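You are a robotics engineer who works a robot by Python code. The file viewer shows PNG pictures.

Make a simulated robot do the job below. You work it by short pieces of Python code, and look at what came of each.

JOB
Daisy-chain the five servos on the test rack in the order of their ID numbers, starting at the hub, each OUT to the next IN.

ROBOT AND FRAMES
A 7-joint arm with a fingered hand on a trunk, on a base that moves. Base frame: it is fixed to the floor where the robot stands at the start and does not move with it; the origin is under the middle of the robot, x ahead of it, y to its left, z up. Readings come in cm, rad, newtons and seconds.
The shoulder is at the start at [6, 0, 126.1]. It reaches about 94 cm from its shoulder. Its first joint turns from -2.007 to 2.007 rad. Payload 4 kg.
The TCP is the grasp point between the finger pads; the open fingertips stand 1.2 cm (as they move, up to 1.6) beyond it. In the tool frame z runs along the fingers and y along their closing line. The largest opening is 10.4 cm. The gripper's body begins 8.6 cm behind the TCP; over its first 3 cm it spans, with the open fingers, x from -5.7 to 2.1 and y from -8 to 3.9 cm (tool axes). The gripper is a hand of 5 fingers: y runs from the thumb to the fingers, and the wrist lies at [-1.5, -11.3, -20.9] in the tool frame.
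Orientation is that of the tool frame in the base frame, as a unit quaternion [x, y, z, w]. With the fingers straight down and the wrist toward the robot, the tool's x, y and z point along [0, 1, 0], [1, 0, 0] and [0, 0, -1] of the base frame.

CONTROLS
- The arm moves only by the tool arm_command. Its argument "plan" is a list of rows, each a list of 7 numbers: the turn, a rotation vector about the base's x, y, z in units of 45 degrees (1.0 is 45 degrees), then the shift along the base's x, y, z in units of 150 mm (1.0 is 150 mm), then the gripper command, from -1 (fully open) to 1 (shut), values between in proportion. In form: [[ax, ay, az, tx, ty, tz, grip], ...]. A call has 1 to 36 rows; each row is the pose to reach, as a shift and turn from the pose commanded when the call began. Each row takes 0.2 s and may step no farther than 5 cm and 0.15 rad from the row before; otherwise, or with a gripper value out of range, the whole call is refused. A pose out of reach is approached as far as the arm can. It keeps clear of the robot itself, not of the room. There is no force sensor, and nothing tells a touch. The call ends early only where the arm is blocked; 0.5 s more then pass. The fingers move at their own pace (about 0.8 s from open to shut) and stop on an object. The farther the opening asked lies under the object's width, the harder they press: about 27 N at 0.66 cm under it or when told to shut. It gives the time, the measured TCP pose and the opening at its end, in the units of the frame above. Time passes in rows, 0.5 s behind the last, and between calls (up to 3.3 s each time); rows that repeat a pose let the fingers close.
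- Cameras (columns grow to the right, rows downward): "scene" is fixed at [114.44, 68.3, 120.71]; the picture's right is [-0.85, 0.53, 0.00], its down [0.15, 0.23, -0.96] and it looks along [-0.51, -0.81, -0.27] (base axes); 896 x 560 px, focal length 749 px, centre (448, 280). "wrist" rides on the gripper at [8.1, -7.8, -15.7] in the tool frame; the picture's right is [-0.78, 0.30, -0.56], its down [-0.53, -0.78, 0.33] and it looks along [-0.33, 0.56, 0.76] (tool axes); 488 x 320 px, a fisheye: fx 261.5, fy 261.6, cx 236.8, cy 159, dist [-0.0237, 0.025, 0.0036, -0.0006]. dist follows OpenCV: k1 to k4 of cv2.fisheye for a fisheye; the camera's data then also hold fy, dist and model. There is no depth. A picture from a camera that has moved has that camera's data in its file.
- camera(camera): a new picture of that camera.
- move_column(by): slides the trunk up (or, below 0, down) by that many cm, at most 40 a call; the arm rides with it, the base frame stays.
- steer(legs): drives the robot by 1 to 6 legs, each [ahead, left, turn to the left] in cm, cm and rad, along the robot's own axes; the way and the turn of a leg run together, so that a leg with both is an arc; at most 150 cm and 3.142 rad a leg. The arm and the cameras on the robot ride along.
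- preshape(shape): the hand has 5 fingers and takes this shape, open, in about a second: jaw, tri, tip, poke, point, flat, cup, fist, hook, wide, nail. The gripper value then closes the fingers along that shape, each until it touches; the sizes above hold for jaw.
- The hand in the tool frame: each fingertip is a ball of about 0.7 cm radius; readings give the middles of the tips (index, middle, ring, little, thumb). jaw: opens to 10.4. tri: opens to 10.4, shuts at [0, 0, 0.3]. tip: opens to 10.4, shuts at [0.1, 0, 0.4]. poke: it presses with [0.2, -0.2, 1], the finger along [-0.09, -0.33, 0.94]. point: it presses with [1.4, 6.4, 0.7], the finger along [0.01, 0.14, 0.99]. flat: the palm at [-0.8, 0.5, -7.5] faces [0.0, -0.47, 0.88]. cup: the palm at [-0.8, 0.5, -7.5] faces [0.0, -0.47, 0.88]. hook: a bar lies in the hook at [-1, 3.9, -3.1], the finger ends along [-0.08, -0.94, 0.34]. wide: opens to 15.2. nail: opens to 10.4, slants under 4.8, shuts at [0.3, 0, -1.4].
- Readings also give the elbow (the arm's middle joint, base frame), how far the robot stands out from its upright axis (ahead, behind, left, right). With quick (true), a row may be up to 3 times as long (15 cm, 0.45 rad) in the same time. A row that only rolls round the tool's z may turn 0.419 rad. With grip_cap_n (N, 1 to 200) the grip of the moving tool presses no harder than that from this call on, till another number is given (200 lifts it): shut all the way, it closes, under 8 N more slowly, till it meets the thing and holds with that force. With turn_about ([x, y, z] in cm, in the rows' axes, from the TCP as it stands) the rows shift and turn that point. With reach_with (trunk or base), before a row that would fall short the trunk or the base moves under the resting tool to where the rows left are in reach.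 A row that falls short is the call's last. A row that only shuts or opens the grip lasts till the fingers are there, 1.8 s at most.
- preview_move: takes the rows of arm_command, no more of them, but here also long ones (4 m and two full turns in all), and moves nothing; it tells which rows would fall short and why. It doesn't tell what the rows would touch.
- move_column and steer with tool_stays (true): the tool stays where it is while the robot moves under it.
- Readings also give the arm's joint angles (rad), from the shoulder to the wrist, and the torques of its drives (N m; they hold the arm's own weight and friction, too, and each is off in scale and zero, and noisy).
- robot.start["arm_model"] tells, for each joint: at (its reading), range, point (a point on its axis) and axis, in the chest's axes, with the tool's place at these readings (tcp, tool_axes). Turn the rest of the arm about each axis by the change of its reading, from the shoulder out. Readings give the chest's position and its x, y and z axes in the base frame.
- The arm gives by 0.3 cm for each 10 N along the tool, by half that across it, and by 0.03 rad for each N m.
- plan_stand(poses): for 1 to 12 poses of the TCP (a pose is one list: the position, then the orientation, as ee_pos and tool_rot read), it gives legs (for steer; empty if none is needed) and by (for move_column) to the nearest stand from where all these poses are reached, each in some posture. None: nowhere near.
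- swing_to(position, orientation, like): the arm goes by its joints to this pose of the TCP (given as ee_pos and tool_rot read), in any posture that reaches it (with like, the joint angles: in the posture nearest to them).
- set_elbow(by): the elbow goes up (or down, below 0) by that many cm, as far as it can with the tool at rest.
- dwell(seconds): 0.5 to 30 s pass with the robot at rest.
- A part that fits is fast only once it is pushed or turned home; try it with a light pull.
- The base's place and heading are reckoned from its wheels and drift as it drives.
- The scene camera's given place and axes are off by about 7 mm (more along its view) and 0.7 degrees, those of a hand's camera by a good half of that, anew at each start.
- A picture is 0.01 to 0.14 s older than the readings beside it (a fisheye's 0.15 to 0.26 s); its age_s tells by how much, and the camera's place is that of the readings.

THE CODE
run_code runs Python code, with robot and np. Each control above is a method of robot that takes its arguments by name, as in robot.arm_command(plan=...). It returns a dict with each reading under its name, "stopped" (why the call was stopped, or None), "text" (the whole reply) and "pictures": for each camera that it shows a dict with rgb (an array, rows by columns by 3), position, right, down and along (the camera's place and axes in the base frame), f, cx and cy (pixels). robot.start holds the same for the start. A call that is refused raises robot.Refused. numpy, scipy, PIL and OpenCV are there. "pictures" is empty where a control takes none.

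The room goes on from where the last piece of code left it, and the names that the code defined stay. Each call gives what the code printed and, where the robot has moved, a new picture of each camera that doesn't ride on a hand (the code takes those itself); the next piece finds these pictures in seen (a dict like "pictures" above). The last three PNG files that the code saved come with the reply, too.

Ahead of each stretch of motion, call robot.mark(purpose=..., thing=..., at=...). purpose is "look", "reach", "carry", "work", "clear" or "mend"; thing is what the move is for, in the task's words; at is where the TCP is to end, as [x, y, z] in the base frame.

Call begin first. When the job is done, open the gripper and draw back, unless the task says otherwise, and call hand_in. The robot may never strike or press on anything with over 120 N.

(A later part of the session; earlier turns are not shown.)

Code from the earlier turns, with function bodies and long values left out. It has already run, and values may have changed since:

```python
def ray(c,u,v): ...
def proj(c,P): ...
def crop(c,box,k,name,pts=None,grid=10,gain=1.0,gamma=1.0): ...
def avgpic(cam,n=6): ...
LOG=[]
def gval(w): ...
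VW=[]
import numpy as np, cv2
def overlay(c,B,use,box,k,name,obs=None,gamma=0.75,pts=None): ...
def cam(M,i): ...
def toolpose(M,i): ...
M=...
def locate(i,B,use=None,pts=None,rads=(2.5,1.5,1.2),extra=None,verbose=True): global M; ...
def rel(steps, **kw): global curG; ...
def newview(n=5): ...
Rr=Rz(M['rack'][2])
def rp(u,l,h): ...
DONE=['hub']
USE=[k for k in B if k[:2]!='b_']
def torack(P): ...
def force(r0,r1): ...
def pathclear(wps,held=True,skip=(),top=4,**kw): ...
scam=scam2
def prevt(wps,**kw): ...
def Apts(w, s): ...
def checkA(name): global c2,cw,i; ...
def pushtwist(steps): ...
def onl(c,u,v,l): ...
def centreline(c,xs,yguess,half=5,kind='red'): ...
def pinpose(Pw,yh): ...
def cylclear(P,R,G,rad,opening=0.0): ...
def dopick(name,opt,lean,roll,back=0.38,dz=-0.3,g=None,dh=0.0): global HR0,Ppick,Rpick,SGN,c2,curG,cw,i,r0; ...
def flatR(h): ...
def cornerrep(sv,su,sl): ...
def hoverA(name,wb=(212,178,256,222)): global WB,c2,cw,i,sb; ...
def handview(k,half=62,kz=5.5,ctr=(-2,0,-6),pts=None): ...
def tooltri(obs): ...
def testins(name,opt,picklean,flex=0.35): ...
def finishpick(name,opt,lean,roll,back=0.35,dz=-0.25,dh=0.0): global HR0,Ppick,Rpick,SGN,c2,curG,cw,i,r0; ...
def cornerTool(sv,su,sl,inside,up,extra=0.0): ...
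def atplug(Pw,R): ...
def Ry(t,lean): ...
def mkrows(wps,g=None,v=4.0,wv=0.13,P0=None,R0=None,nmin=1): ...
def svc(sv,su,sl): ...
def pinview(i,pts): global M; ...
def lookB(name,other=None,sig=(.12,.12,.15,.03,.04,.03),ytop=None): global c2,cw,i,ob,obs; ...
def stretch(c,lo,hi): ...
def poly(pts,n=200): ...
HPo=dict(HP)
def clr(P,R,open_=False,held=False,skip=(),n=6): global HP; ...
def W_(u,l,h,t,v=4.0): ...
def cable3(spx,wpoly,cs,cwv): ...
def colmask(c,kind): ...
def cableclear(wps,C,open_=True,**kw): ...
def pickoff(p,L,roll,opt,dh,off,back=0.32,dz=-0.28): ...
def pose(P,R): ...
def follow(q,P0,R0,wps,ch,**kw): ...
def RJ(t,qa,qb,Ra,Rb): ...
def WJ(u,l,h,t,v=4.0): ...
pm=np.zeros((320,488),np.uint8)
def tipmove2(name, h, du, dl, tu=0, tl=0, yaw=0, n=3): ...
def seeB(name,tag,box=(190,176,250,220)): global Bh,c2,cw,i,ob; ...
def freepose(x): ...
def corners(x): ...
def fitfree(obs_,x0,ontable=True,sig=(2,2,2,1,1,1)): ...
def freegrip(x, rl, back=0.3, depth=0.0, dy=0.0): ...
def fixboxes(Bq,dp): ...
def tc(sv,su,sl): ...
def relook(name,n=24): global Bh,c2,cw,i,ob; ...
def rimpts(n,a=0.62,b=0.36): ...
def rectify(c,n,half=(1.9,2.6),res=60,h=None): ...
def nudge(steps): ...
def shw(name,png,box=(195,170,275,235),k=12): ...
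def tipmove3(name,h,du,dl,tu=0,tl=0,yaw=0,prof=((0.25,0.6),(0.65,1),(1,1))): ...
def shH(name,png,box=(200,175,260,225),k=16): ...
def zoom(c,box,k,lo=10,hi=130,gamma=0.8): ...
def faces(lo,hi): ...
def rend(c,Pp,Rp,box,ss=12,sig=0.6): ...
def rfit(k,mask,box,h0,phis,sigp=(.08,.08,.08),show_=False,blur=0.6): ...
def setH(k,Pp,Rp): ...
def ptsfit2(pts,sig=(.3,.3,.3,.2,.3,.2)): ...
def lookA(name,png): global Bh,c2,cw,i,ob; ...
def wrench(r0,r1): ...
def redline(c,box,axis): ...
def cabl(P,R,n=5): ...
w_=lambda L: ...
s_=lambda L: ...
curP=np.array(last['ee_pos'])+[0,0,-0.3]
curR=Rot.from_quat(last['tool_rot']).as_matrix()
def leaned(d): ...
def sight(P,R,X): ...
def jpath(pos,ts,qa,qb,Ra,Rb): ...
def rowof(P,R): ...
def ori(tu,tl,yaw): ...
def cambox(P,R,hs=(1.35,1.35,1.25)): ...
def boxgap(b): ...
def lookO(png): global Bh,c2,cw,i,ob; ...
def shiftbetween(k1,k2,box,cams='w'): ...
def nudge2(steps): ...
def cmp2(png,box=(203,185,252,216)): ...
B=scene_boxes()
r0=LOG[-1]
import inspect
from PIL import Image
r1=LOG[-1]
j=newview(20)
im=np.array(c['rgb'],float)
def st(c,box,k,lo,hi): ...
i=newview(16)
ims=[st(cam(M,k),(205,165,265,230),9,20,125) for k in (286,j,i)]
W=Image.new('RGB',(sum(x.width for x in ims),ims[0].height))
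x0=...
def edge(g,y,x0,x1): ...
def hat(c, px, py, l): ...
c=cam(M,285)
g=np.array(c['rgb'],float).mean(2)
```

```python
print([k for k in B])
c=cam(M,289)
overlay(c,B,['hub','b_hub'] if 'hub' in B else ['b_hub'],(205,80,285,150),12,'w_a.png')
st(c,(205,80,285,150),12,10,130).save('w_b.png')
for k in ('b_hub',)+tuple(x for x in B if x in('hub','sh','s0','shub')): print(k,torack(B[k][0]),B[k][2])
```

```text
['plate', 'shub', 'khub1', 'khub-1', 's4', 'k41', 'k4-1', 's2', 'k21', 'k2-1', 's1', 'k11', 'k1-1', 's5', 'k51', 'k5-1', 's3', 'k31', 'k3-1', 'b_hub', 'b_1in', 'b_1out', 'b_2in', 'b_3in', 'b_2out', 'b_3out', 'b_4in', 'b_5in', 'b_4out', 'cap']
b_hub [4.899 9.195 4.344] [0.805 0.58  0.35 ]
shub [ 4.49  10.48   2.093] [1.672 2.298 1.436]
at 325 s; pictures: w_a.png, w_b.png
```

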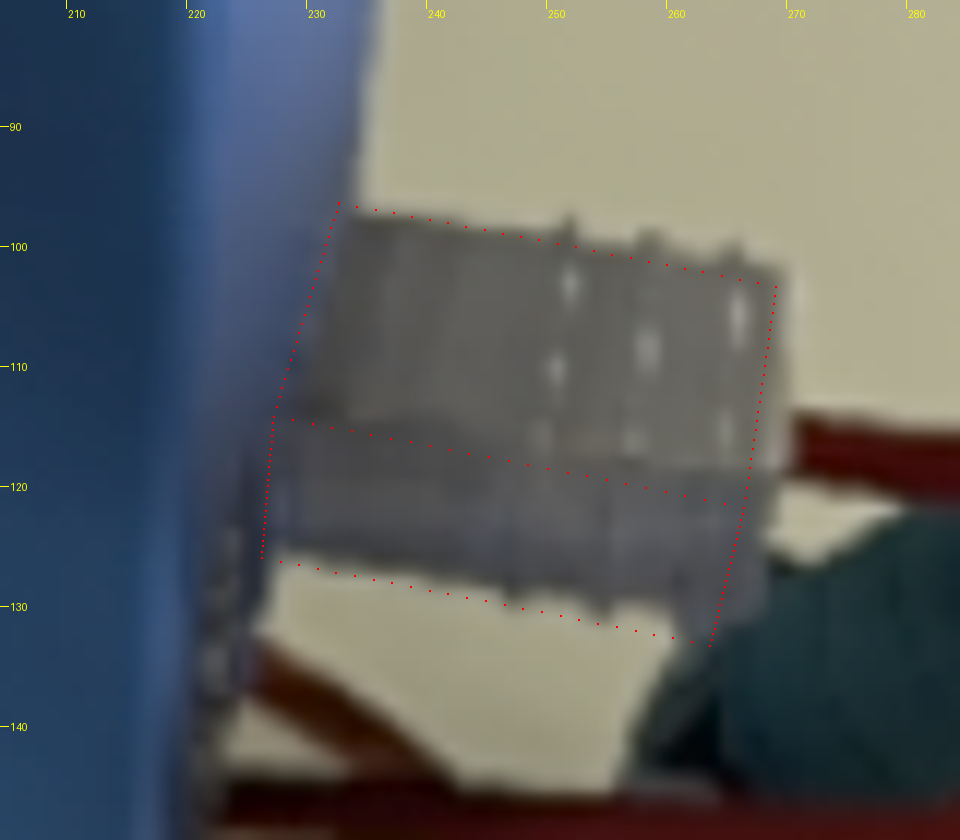

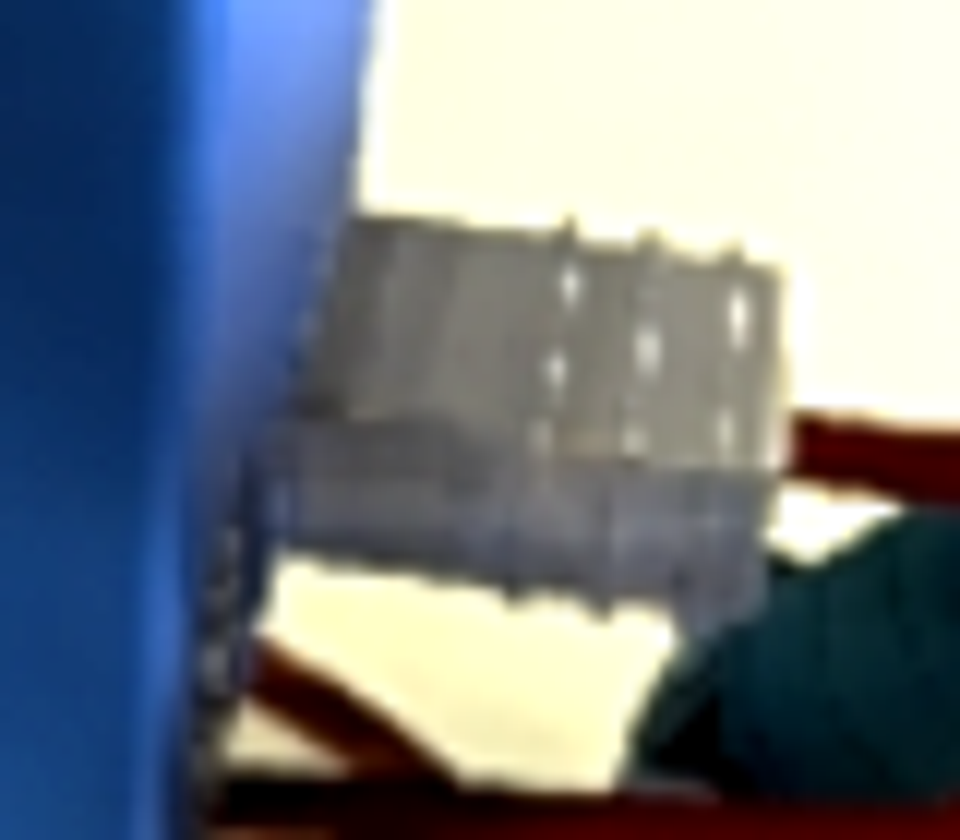

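```python
for k in (285,286,288,289):
    c=cam(M,k); g=np.array(c['rgb'],float).mean(2)
    e=[hat(c,edge(g,y,226,245),y,10.48)[1] for y in (84,88,92)]
    p=[hat(c,edge(g,y,260,275),y,9.55) for y in (103,105,107,109,111)]
    print(k,np.round(e,3),np.round(p,3).tolist())
# which stored views see each plug from close and low
for n in DONE:
    C=B['b_'+n][0]; L=[]
    for k in range(len(VW)):
        try: c=cam(M,k)
        except Exception: continue
        d=C-np.array(c['position']); r_=np.linalg.norm(d); px=np.ravel(proj(c,np.array([C])))
        if d@np.array(c['along'])>0 and 8<px[0]<480 and 8<px[1]<312 and r_<22: L.append((k,round(r_,1),round(np.degrees(np.arcsin(-d[2]/r_)))))
    print(n,[x for x in L if x[0]>=262])
```

```text
285 [3.689 3.725 3.745] [[5.342, 5.164], [5.165, 5.027], [5.084, 5.196], [4.963, 5.231], [4.816, 5.169]]
286 [3.681 3.731 3.77 ] [[5.366, 5.208], [5.241, 5.242], [5.056, 5.072], [4.965, 5.203], [4.832, 5.187]]
288 [3.657 3.704 3.722] [[5.496, 5.228], [5.368, 5.255], [5.209, 5.173], [5.083, 5.193], [4.964, 5.225]]
289 [3.642 3.664 3.705] [[5.515, 5.186], [5.377, 5.181], [5.246, 5.188], [5.12, 5.206], [5.002, 5.239]]
hub [(266, np.float64(11.1), 26), (267, np.float64(11.2), 26), (268, np.float64(10.5), 11), (269, np.float64(10.3), 11), (270, np.float64(10.5), 4), (271, np.float64(10.4), 4), (272, np.float64(10.4), 3), (273, np.float64(10.4), 3), (274, np.float64(10.5), 2), (275, np.float64(10.3), 1), (276, np.float64(10.4), 0), (277, np.float64(10.4), 0), (278, np.float64(10.5), -3), (279, np.float64(10.3), -3), (280, np.float64(10.1), -3), (281, np.float64(10.0), -3), (282, np.float64(10.1), -5), (283, np.float64(10.0), -5), (284, np.float64(11.2), 3), (285, np.float64(11.3), 3), (286, np.float64(11.3), 3), (287, np.float64(11.3), 2), (288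, np.float64(11.3), 2), (289, np.float64(11.2), 2)]
1in [(262, np.float64(20.2), 35), (263, np.float64(20.0), 35), (264, np.float64(20.3), 35), (265, np.float64(20.3), 35), (268, np.float64(3.2), 40), (269, np.float64(3.1), 38), (270, np.float64(2.3), 18), (271, np.float64(2.4), 16), (272, np.float64(2.4), 13), (273, np.float64(2.4), 12), (274, np.float64(2.5), 9)]
1out [(262, np.float64(19.3), 37), (263, np.float64(19.0), 37), (264, np.float64(19.3), 37), (265, np.float64(19.3), 37), (268, np.float64(5.4), 22), (270, np.float64(4.8), 9)]
2in []
3in []
2out []
3out []
4in [(266, np.float64(18.2), 16), (267, np.float64(18.3), 16), (268, np.float64(15.9), 7), (269, np.float64(15.8), 7), (270, np.float64(15.7), 3), (271, np.float64(15.7), 2), (272, np.float64(15.8), 2), (273, np.float64(15.8), 2), (274, np.float64(15.9), 1), (275, np.float64(15.7), 1), (276, np.float64(15.8), 0), (277, np.float64(15.8), 0), (278, np.float64(15.9), -2), (279, np.float64(15.7), -2), (280, np.float64(15.9), -2), (281, np.float64(15.8), -2), (282, np.float64(15.9), -3), (283, np.float64(15.8), -3), (284, np.float64(17.6), 2), (285, np.float64(17.6), 2), (286, np.float64(17.7), 2), (287, np.float64(17.7), 2), (288, np.float64(17.7), 2), (289, np.float64(17.6), 1)]
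5in []
4out [(266, np.float64(20.6), 14), (267, np.float64(20.7), 14), (268, np.float64(18.0), 6), (269, np.float64(17.9), 6), (270, np.float64(17.8), 2), (271, np.float64(17.9), 2), (272, np.float64(17.9), 2), (273, np.float64(17.9), 2), (274, np.float64(18.0), 1), (275, np.float64(17.9), 1), (276, np.float64(17.9), 0), (277, np.float64(17.9), 0), (278, np.float64(18.1), -2), (279, np.float64(17.8), -2), (280, np.float64(18.1), -1), (281, np.float64(18.0), -2), (282, np.float64(18.2), -3), (283, np.float64(18.1), -3), (284, np.float64(19.9), 2), (285, np.float64(19.9), 2), (286, np.float64(20.0), 2), (287, np.float64(20.0), 1), (288, np.float64(20.0), 1), (289, np.float64(19.9), 1)]
at 325 s; pictures: none, as the robot has not moved
```

```python
ims=[]
for k in (268,270,274,265):
    c=cam(M,k); a=np.clip(np.array(c['rgb'],float)/255,0,1)**0.6*255
    ims.append(Image.fromarray(a.astype(np.uint8)).resize((976,640),Image.BICUBIC))
W=Image.new('RGB',(1952,1280))
for n,x in enumerate(ims): W.paste(x,((n%2)*976,(n//2)*640))
W.save('w_c.png')
```

```text
at 325 s; pictures: w_c.png
```

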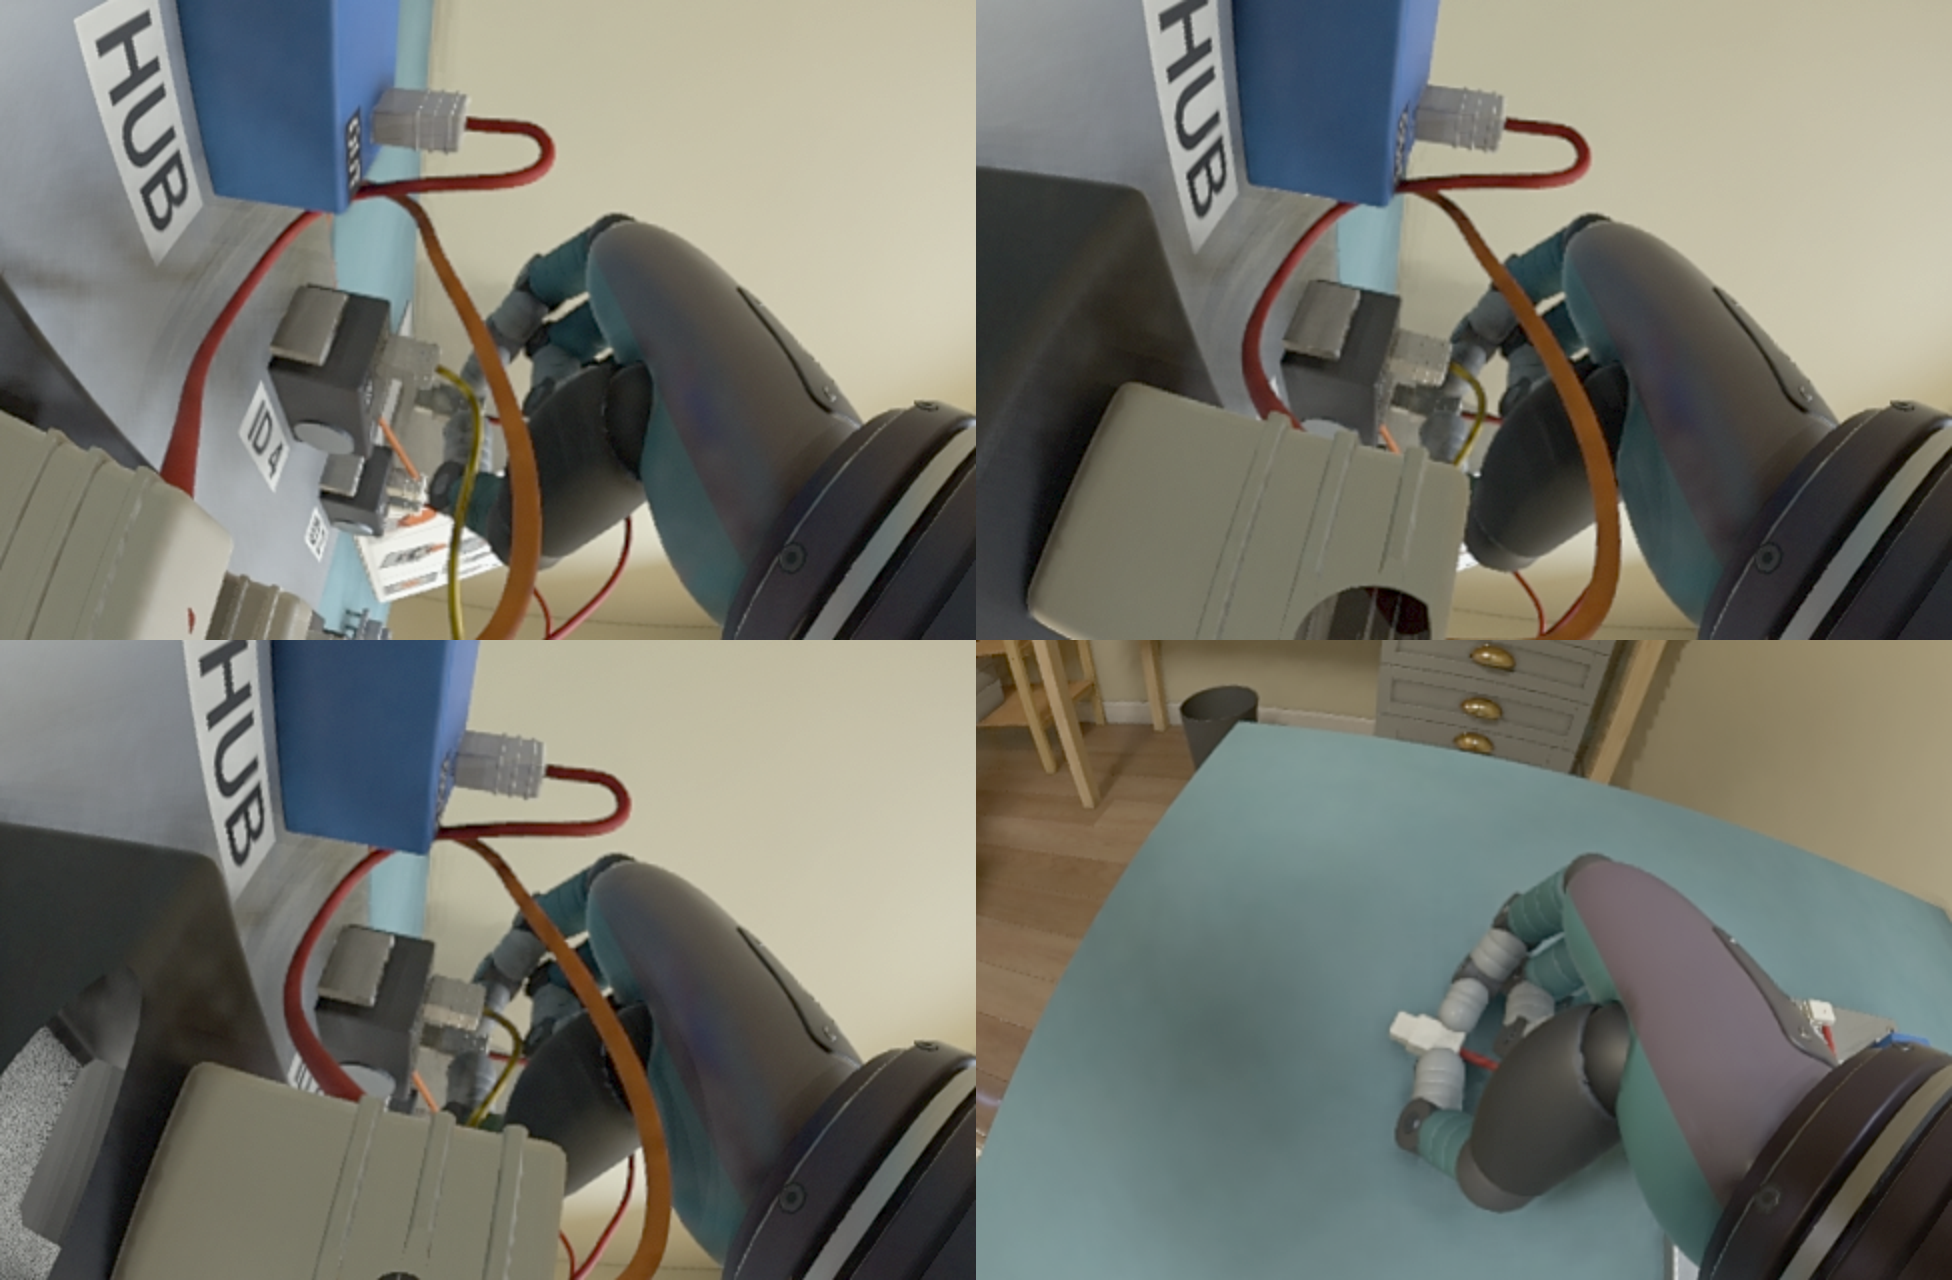

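```python
robot.mark(purpose='clear',thing='yellow cable plug in ID4 IN',at=[84.11,-10.91,89.5])
r=rel([((0,0,0.4),None,None),((0,0,0.5),None,gval(1.4)),((0,0,0.65),None,gval(2.4)),((0,0,0.8),None,gval(2.4))])
i=newview(16)
print(force(r0,LOG[-1]))
locate(i,B,USE+['b_hub'],extra=pm>0,rads=(4,3,2,1.5,1.2))
overlay(cam(M,i),B,['s4','b_4in','b_4out'],(195,155,275,245),11,'w_a.png')
c=cam(M,i); g=np.array(c['rgb'],float).mean(2)
e=[hat(c,edge(g,y,216,230),y,2.3)[1] for y in (177,178,179,180)]
p=[hat(c,edge(g,y,239,251),y,1.64)[1] for y in (192,193,194,195,196,197,198)]
print(np.round(e,3),np.round(p,3),round(np.mean(p)-np.mean(e),3))
```

```text
t 326.2 stopped None pos [83.95, -10.83, 89.34] rot [0.707, 0.502, -0.362, 0.342] w 2.62 tips [0.15, 2.09, -1.43] [0.23, -2.05, -1.49]
  q [-0.639, 1.611, -0.752, 1.232, -0.829, 0.66, 1.304] tau [-0.39, -19.91, -6.55, -1.32, -0.43, 0.99, 0.02] elbow [54.36, 20.79, 124.57] chest [20.33, 0.28, 125.86]
(array([ 2.286, -0.684, -1.247]), np.float64(0.10604710418305024))
view 290 n 467 rms 1.01 corr [-0.084 -0.022 -0.048  0.003 -0.     0.002] tool [ 84.043 -10.779  89.254]
[3.506 3.52  3.529 3.539] [5.152 5.175 5.183 5.189 5.193 5.198 5.207] 1.662
at 326 s; pictures: scene, w_a.png
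```

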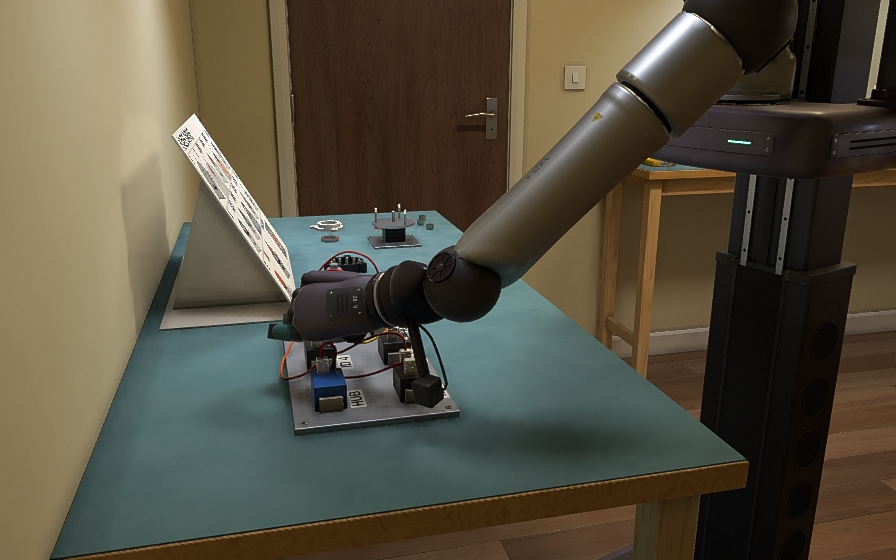

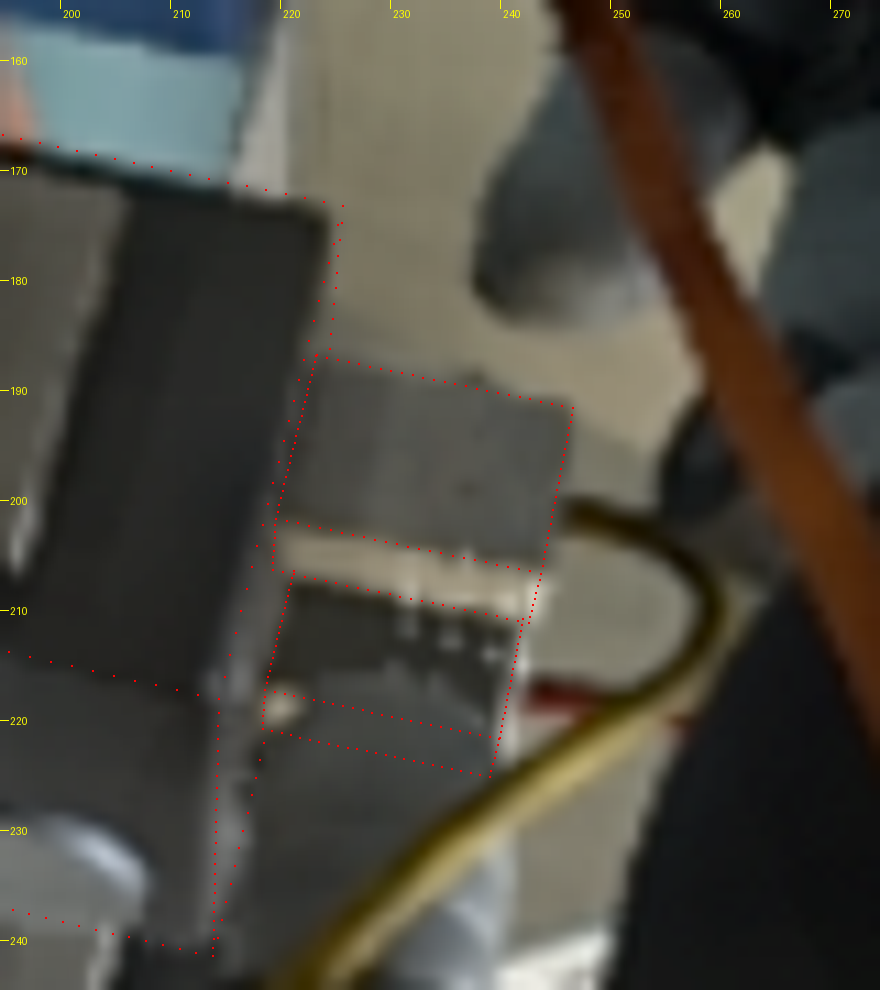

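```python
st(c,(208,165,262,228),15,15,135).save('w_b.png')
for y in (178,184,188,192,196,200,204,206,208,210,212,214): print(y,np.round(g[y,214:252]).astype(int))
print([np.round(hat(c,edge(g,y,238,246),y,-0.93),3) for y in (212,213,214,215)])
```

```text
178 [20 21 21 21 21 21 21 21 20 22 38 78 85 85 85 85 85 84 84 85 86 88 87 75 34 25 23 20 24 28 33 37 41 45 45 47 50 56]
184 [ 22  22  23  23  22  23  23  22  29  44  60  68  69  71  75  78  80  83  85  87  87  89  90  94  99  93  79  67  69  73  72  74  80  86  96 103 106 110]
188 [ 23  23  23  23  24  24  24  28  37  42  40  48  51  54  60  64  71  77  80  80  83  80  77  76  75  90 100 103 104 105 108 110 110 108 108 108 109 110]
192 [ 23  23  23  23  23  24  28  41  36  33  43  43  45  47  47  50  55  57  58  57  58  58  58  58  59  55  54  54  53  51  52  53  62  94 107 111 111 113]
196 [20 20 20 21 21 25 38 29 33 40 43 45 44 44 46 53 57 58 56 54 55 57 58 58 58 58 57 54 52 54 52 50 56 82 86 86 84 84]
200 [18 18 17 19 28 39 32 32 37 42 44 46 47 50 56 60 61 59 57 56 56 57 55 52 54 54 56 57 58 57 57 49 36 28 29 40 56 73]
204 [18 16 19 28 36 45 65 83 92 95 94 93 92 91 90 87 77 67 61 57 53 48 51 59 51 51 51 51 50 50 60 75 87 89 79 69 55 38]
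206 [ 18  16  22  36  46  49  60  79  90  94  97  99 101 105 111 112 115 121 126 117 112  95  99 116  92  81  84  84  72  64  70  81  91  90  90  91  92  95]
208 [ 16  18  30  40  48  52  48  28  20  23  26  41  45  56  79  87  96 126 144 116 120 124 126 126 121 117 126 132 131 172 146 111  92  88  88  89  89  91]
210 [ 18  26  41  49  53  56  48  31  23  24  24  24  23  22  22  20  20  38  52  34  46  65  70  62  69  82 121 145 130 165 125  91  89  87  87  86  87  88]
212 [ 21  35  50  55  54  51  32  26  25  25  25  25  25  25  27  25  25  41  52  26  23  42  43  23  22  29  28  50 102 104  96  91  91  91  91  91  91  91]
214 [ 26  40  58  59  49  43  25  23  25  25  25  26  26  25  24  25  27  26  23  23  21  28  30  24  34  80  66  73 139 103  93  95  95  96  96  95  94  95]
[array([5.121, 5.104]), array([5.044, 5.14 ]), array([4.966, 5.174]), array([4.881, 5.175])]
at 326 s; pictures: w_b.png
```

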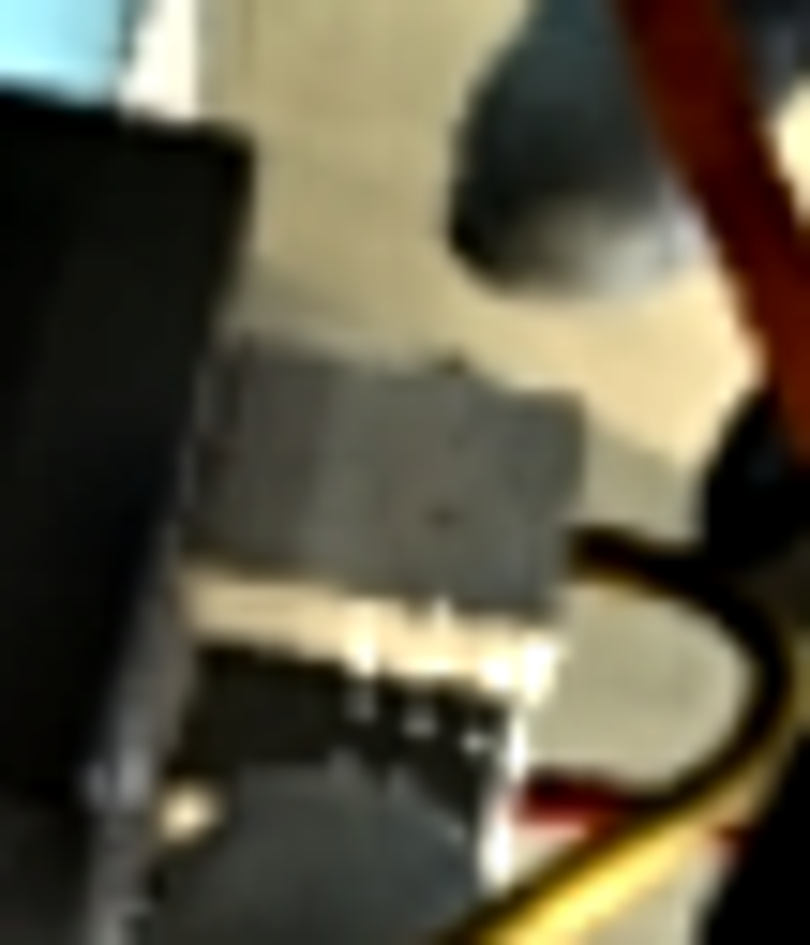

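```python
S=scam(avgpic('scene',24))
crop(S,(270,320,430,420),10,'s_a.png',grid=10,gamma=0.7)
crop(cam(M,i),(140,80,340,320),5,'w_a.png',grid=20,gamma=0.7)
```

```text
at 326 s; pictures: s_a.png, w_a.png
```

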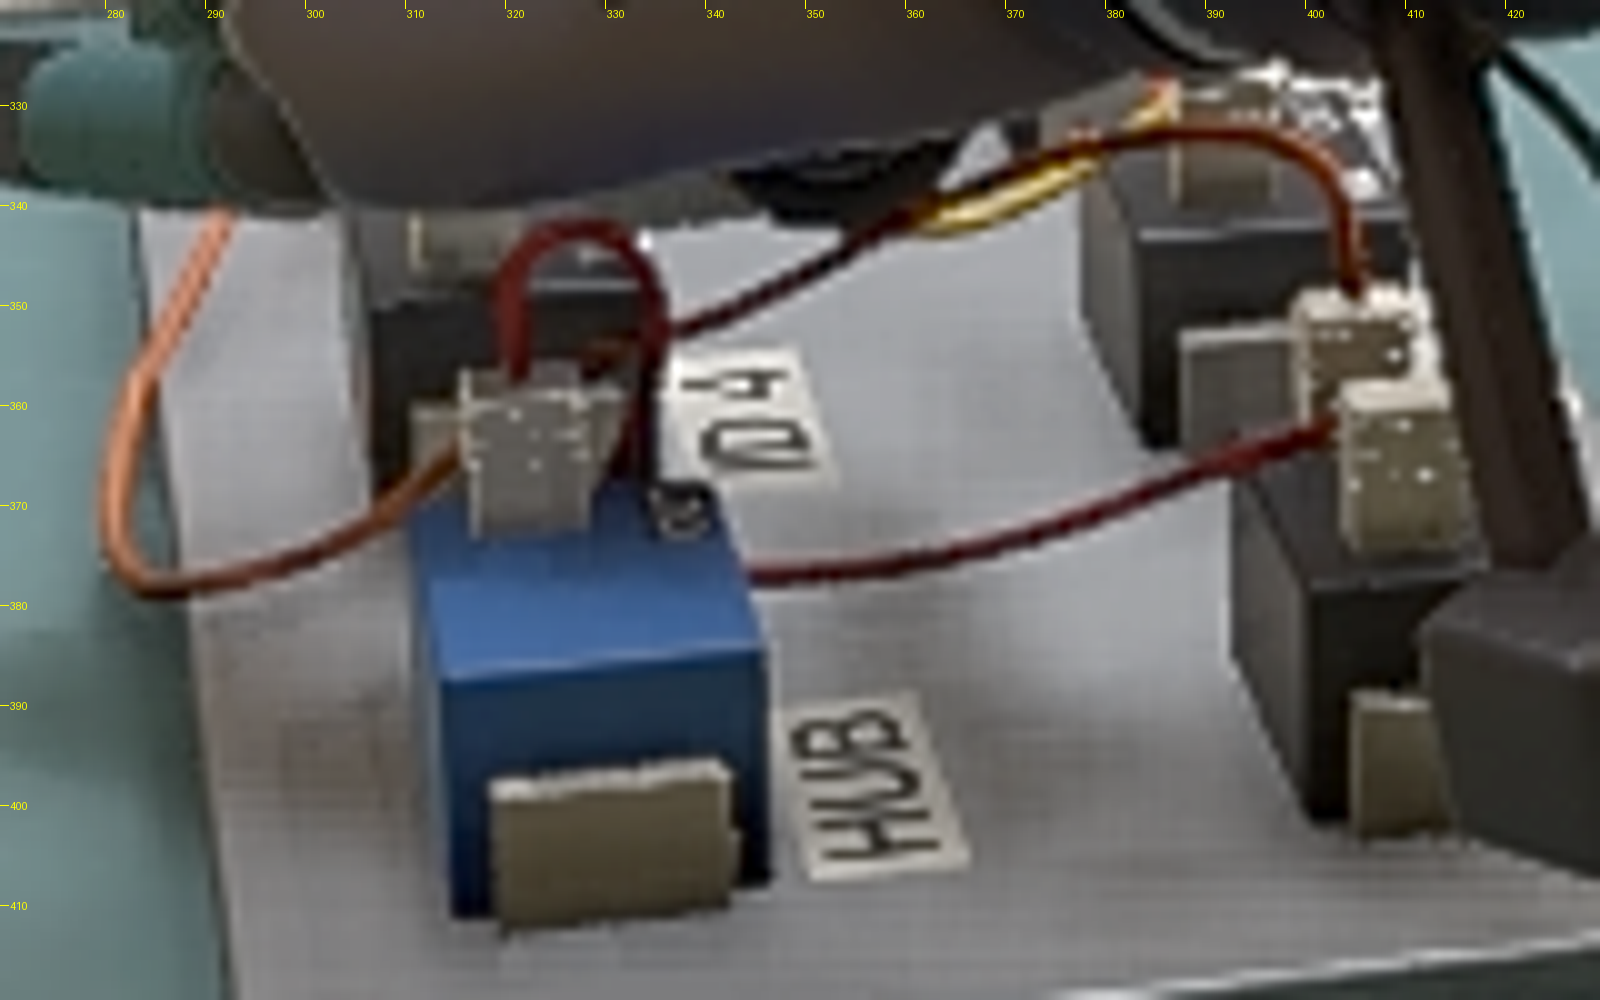

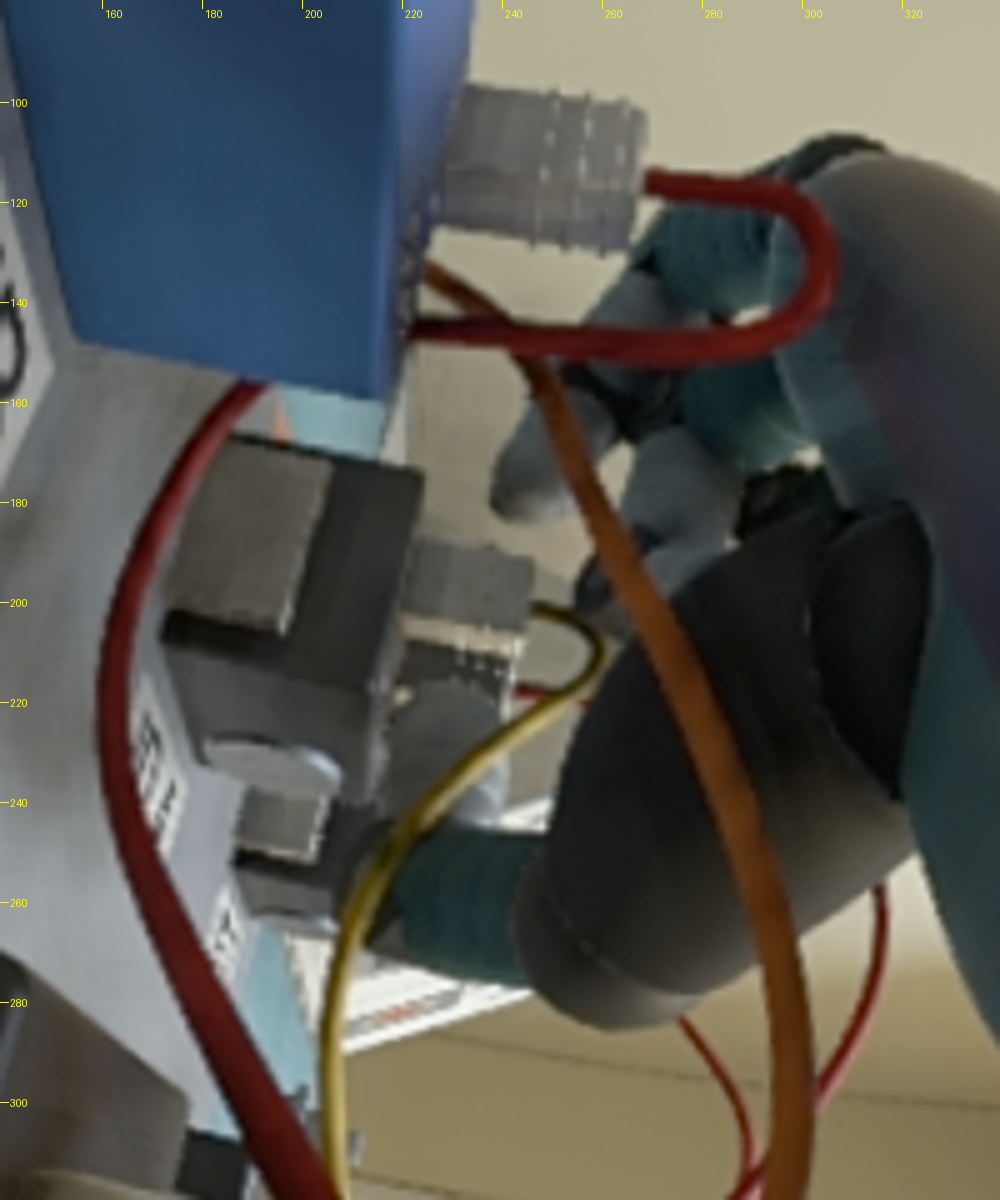

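```python
ks=[k for k in range(len(VW)) if 'S' in VW[k]]
print(ks[:5],len(ks))
def sim(k):
    s=VW[k]['S']; return np.array(s['rgb'] if isinstance(s,dict) else s,float)
from PIL import ImageDraw
sel=[ks[0],ks[len(ks)//6],ks[len(ks)//3],ks[len(ks)//2],ks[2*len(ks)//3],255,262,265,266,267,268,270,276,283,284,290]
ims=[]
for k in sel:
    if k not in ks: continue
    a=np.clip(sim(k)[315:400,355:445]/255,0,1)**0.7*255
    x=Image.fromarray(a.astype(np.uint8)).resize((450,425),Image.BICUBIC); ImageDraw.Draw(x).text((5,5),str(k),fill=(255,255,0)); ims.append(x)
W=Image.new('RGB',(1800,1700))
for n,x in enumerate(ims): W.paste(x,((n%4)*450,(n//4)*425))
W.save('s_c.png')
```

```text
[5, 6, 7, 8, 9] 285
at 326 s; pictures: s_c.png
```

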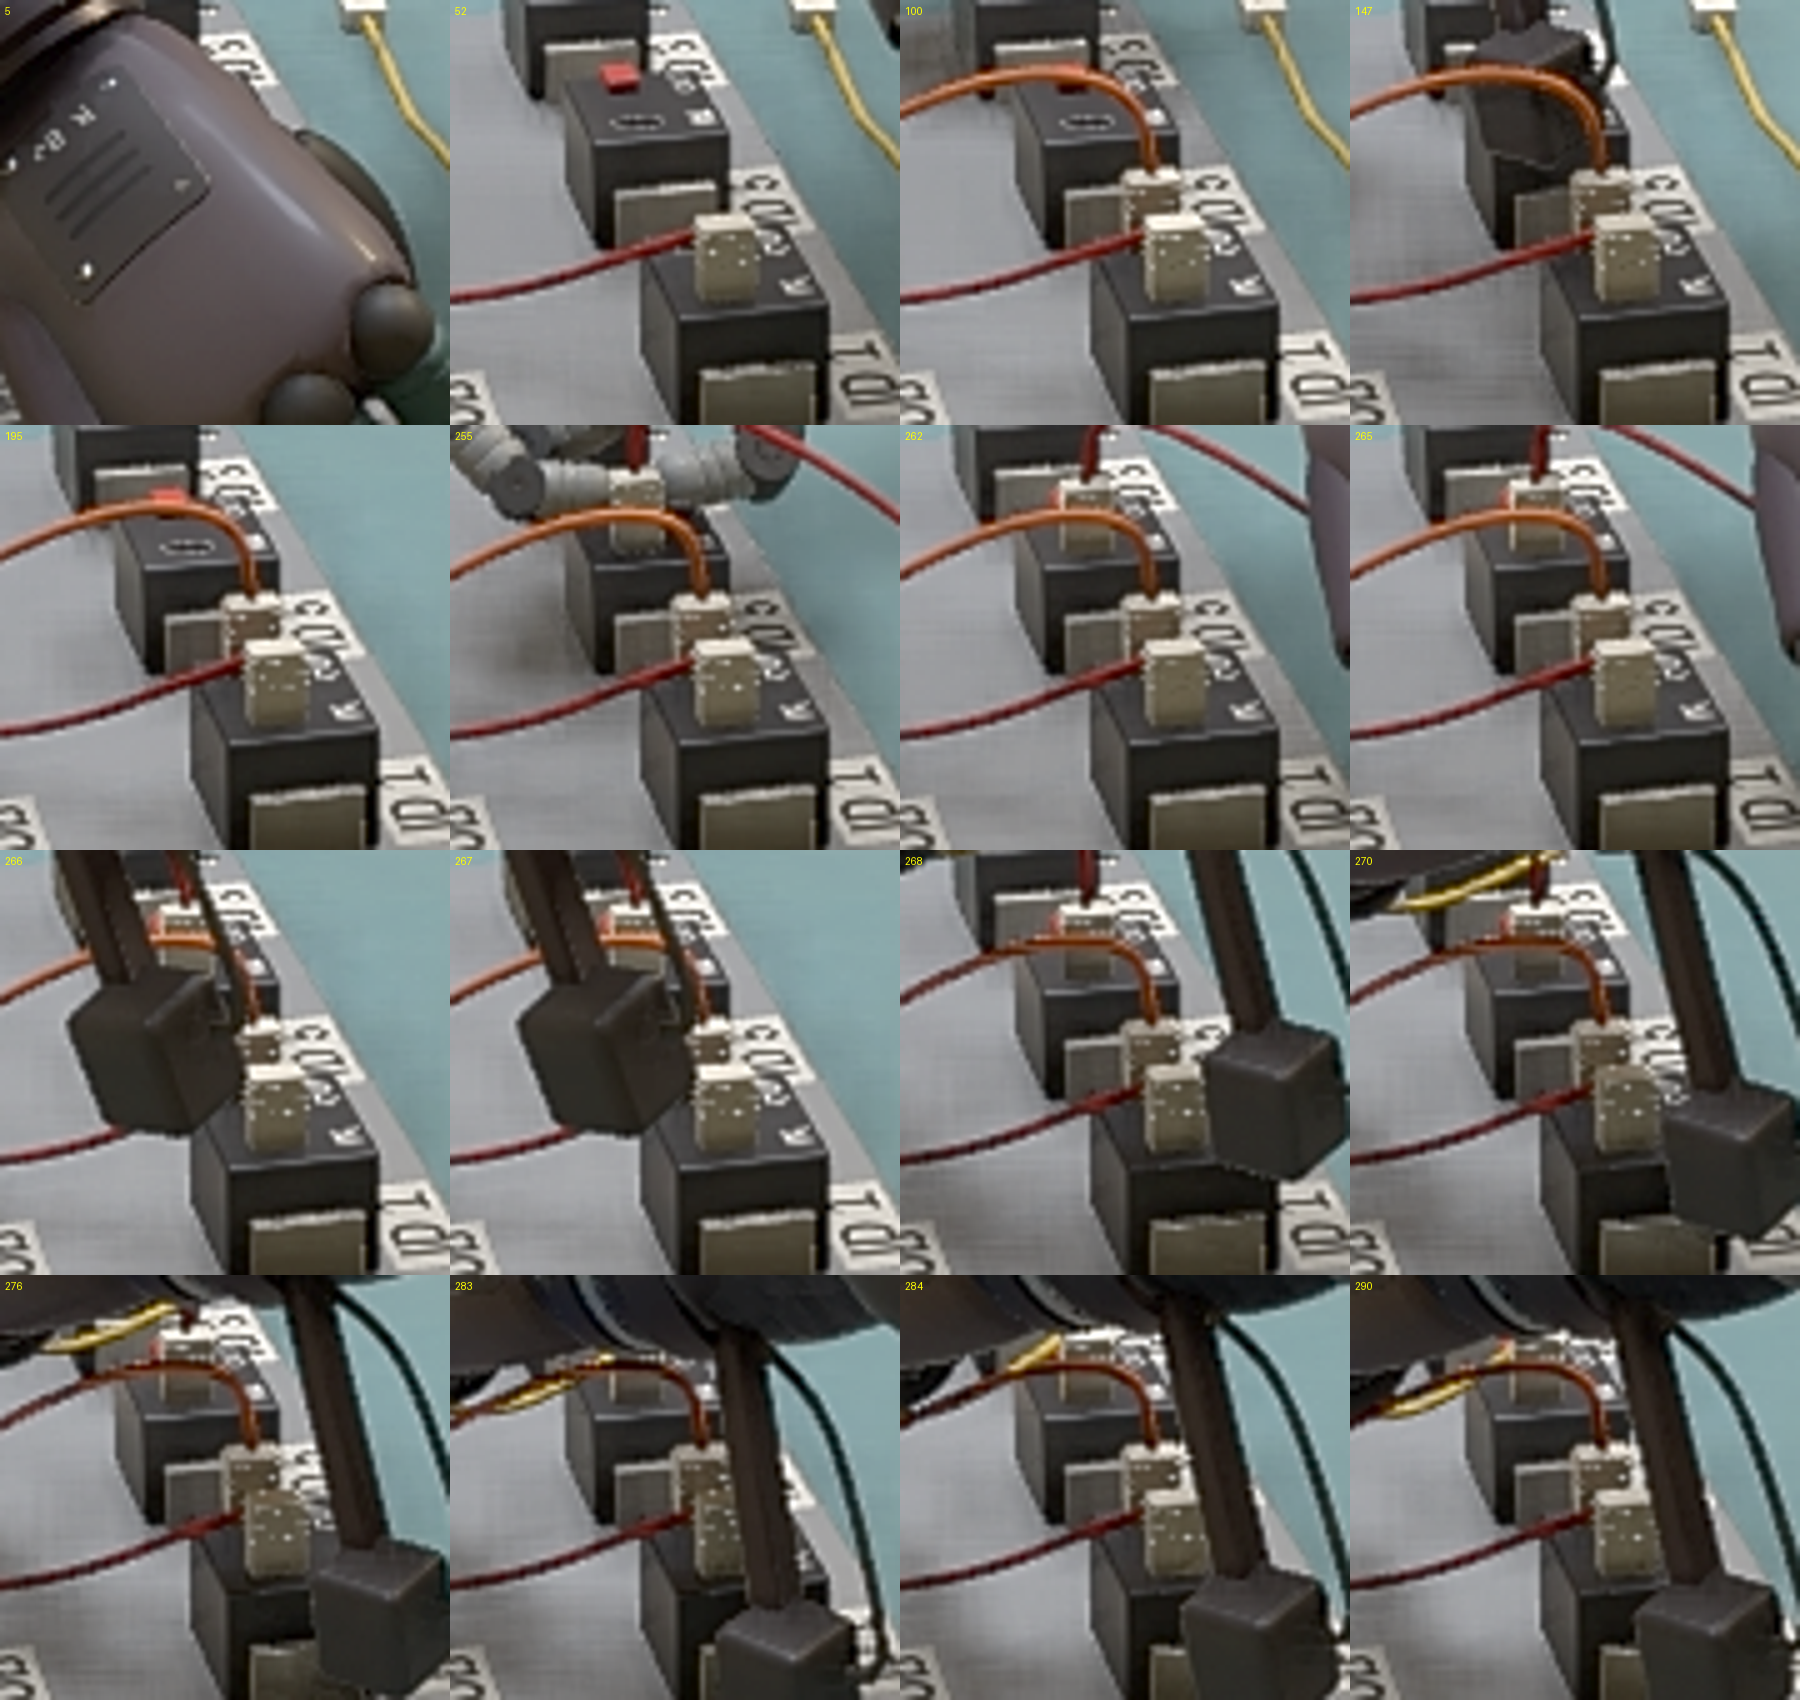

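```python
c=cam(M,i)
def dens(p,n=20): 
    p=np.array(p,float); return np.concatenate([np.linspace(p[k],p[k+1],n) for k in range(len(p)-1)])
def rays(c,pp):
    return np.array([ (lambda r: r[1] if isinstance(r,tuple) else r)(ray(c,*p)) for p in pp])
print(ray(c,200,200))
print({k:(np.round(v,1).tolist(),rad) for k,(v,rad) in HPo.items()})
```

```text
[ 0.141 -0.979 -0.146]
{'idx': ([0.3, 1.9, -1.4], 0.75), 'dip': ([0.5, 3.6, -1.5], 0.8), 'pip': ([1.0, 5.0, -3.7], 0.9), 'thumb': ([0.2, -2.0, -1.5], 0.8), 'tip': ([0.3, -4.5, -2.9], 0.9), 'tmp': ([0.3, -4.5, -6.0], 1.6), 'mpip': ([-1.3, 3.3, -3.5], 0.95), 'rpip': ([-3.0, 2.4, -3.9], 0.95), 'lpip': ([-4.6, 1.3, -4.7], 0.85), 'mtip': ([-0.9, -0.4, -5.0], 0.7), 'ltip': ([-3.6, -0.7, -6.4], 0.7), 'palm': ([-1.3, -1.2, -11.5], 3.0), 'cam': ([8.1, -7.8, -15.7], 2.0), 'wrist': ([-1.5, -11.3, -20.9], 4.5), 'mdip': ([-0.9, -0.3, -3.3], 0.8), 'imcp': ([1.2, 3.0, -8.0], 0.95), 'mmcp': ([-1.0, 3.5, -8.0], 0.95), 'rmcp': ([-3.0, 2.9, -8.1], 0.95), 'lmcp': ([-4.8, 2.0, -8.2], 0.9), 'uln1': ([-4.9, -0.3, -10.6], 1.0), 'uln2': ([-4.4, -2.5, -13.0], 1.1), 'thenar': ([0.6, -4.0, -7.0], 1.7), 'ldip': ([-3.8, -0.6, -4.9], 0.75), 'rdip': ([-2.5, -0.5, -3.9], 0.8), 'wr2': ([-1.5, -6.5, -15.5], 3.3)}
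at 326 s; pictures: none, as the robot has not moved
```

```python
CO=cable3([(398,334),(390,332.5),(375,335),(360,341.5),(345,349),(332,354),(326,356.5)],[(298,319),(298,285),(288,245),(272,210),(255,172),(243,146),(225,132)],S,c)
CH=cable3([(321,352),(322,345),(327,342.3),(333,346),(335,353),(333,362),(331,367)],[(270,116),(290,117),(301,123),(305,132),(302,141),(290,148),(260,148),(222,145)],S,c)
Pt,Rt=toolpose(M,i)
for k,(v,rad) in HPo.items(): print(k,torack(Pt+Rt@np.array(v)).round(1),rad,end='; ')
print()
print(torack(Pt+Rt@np.array([0.3,-0.05,-1.5])).round(2), (Rr.T@Rt).round(2))
```

```text
[-3.1  9.5  7.2] 11.7 | [-2.5  8.9  7.2] 0.0 | [-0.9  8.6  7. ] 0.1 | [0.7 8.3 6.3] 0.2 | [2.3 8.  5.5] 0.2 | [3.7 7.7 4.9] 0.0 | [4.3 7.5 4.6] 0.0 | 
[5.  9.4 5.9] 0.1 | [4.8 9.4 6.7] 0.0 | [4.3 9.4 6.9] 0.0 | [ 3.8 10.1  6.7] 0.0 | [ 3.6 10.6  6.1] 0.1 | [3.7 8.4 4.2] 0.0 | [3.9 8.  3.5] 0.9 | 
idx [6.8 1.4 4.8] 0.75; dip [8.5 1.7 4.9] 0.8; pip [9.7 4.  5.8] 0.9; thumb [2.9 1.3 4.5] 0.8; tip [0.3 2.5 4.8] 0.9; tmp [-0.   5.1  6.4] 1.6; mpip [7.8 2.5 7.4] 0.95; rpip [6.8 1.9 9. ] 0.95; lpip [ 5.5  1.8 10.6] 0.85; mtip [4.1 3.9 7.4] 0.7; ltip [ 3.4  3.7 10.4] 0.7; palm [ 2.6  9.2 10.9] 3.0; cam [-3.6 17.3  4.2] 2.0; wrist [-8.4 16.7 14.6] 4.5; mdip [4.3 2.4 6.5] 0.8; imcp [7.3 7.7 7.5] 0.95; mmcp [7.6 6.6 9.4] 0.95; rmcp [ 6.9  5.6 11.2] 0.95; lmcp [ 5.9  4.7 12.6] 0.9; uln1 [ 3.3  6.6 13.6] 1.0; uln2 [ 0.9  8.8 14.2] 1.1; thenar [0.4 6.2 6.7] 1.7; ldip [3.6 2.3 9.8] 0.75; rdip [3.9 2.1 8.2] 0.8; wr2 [-3.1 12.3 12.5] 3.3; 
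[4.85 1.48 4.64] [[ 0.08  0.99  0.1 ]
 [ 0.51  0.05 -0.86]
 [-0.86  0.12 -0.5 ]]
at 326 s; pictures: none, as the robot has not moved
```

```python
steps=[(0,0,1.2),(0,0.3,2.7),(0,1.8,3.8),(0,4.2,4.0),(0,6.5,3.7),(0,7.8,2.6),(0,7.9,1.3),(0,7.9,0.4),(0,7.9,0.0)]
wps=[(curP+Rr@np.array(s),curR) for s in steps]
cableclear(wps,CO[1:]); pathclear(wps,held=False); print(prevt(wps))
robot.mark(purpose='reach',thing='red cable plug in the hub OUT',at=[float(x) for x in wps[-1][0]])
r=rel([(Rr@np.array(s),None,gval(2.4 if n<1 else 2.8)) for n,s in enumerate(steps)])
r0=LOG[-1]
i=newview(12)
locate(i,B,USE,extra=pm>0,rads=(4,3,2,1.5,1.2))
Pt,Rt=toolpose(M,i); print(torack(Pt+Rt@np.array([0.3,-0.05,-1.5])).round(2))
overlay(cam(M,i),B,['shub','b_hub'],(185,145,285,255),9,'w_a.png')
crop(cam(M,i),(0,0,488,320),3,'w_b.png',grid=0,gamma=0.7)
```

```text
cable [('thumb', (0.5, 4)), ('tip', (0.9, 3)), ('thenar', (1.9, 1)), ('tmp', (2.0, 2)), ('idx', (2.1, 4)), ('mdip', (2.1, 4))]
rows 4 [('idx', (-0.4, 'b_hub', 4)), ('thumb', (-0.0, 'b_hub', 4)), ('mdip', (0.8, 'b_hub', 4)), ('dip', (1.1, 'shub', 4)), ('tip', (1.6, 'shub', 4)), ('tmp', (2.1, 'b_1in', 4))]
(4, 'every row is in reach')
t 328.4 stopped None pos [86.35, -3.37, 89.49] rot [0.708, 0.501, -0.362, 0.342] w 2.87 tips [0.16, 2.14, -1.32] [0.17, -2.18, -1.54]
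  q [-0.654, 1.614, -0.674, 1.033, -0.752, 0.86, 1.171] tau [-0.24, -21.14, -5.9, -2.53, -0.59, 0.74, 0.08] elbow [53.76, 20.98, 124.45] chest [20.34, 0.3, 125.86]
view 291 n 324 rms 0.84 corr [ 0.069 -0.019 -0.082  0.003  0.004 -0.002] tool [86.486 -3.256 89.592]
[4.87 9.39 4.97]
at 328 s; pictures: scene, w_a.png, w_b.png
```

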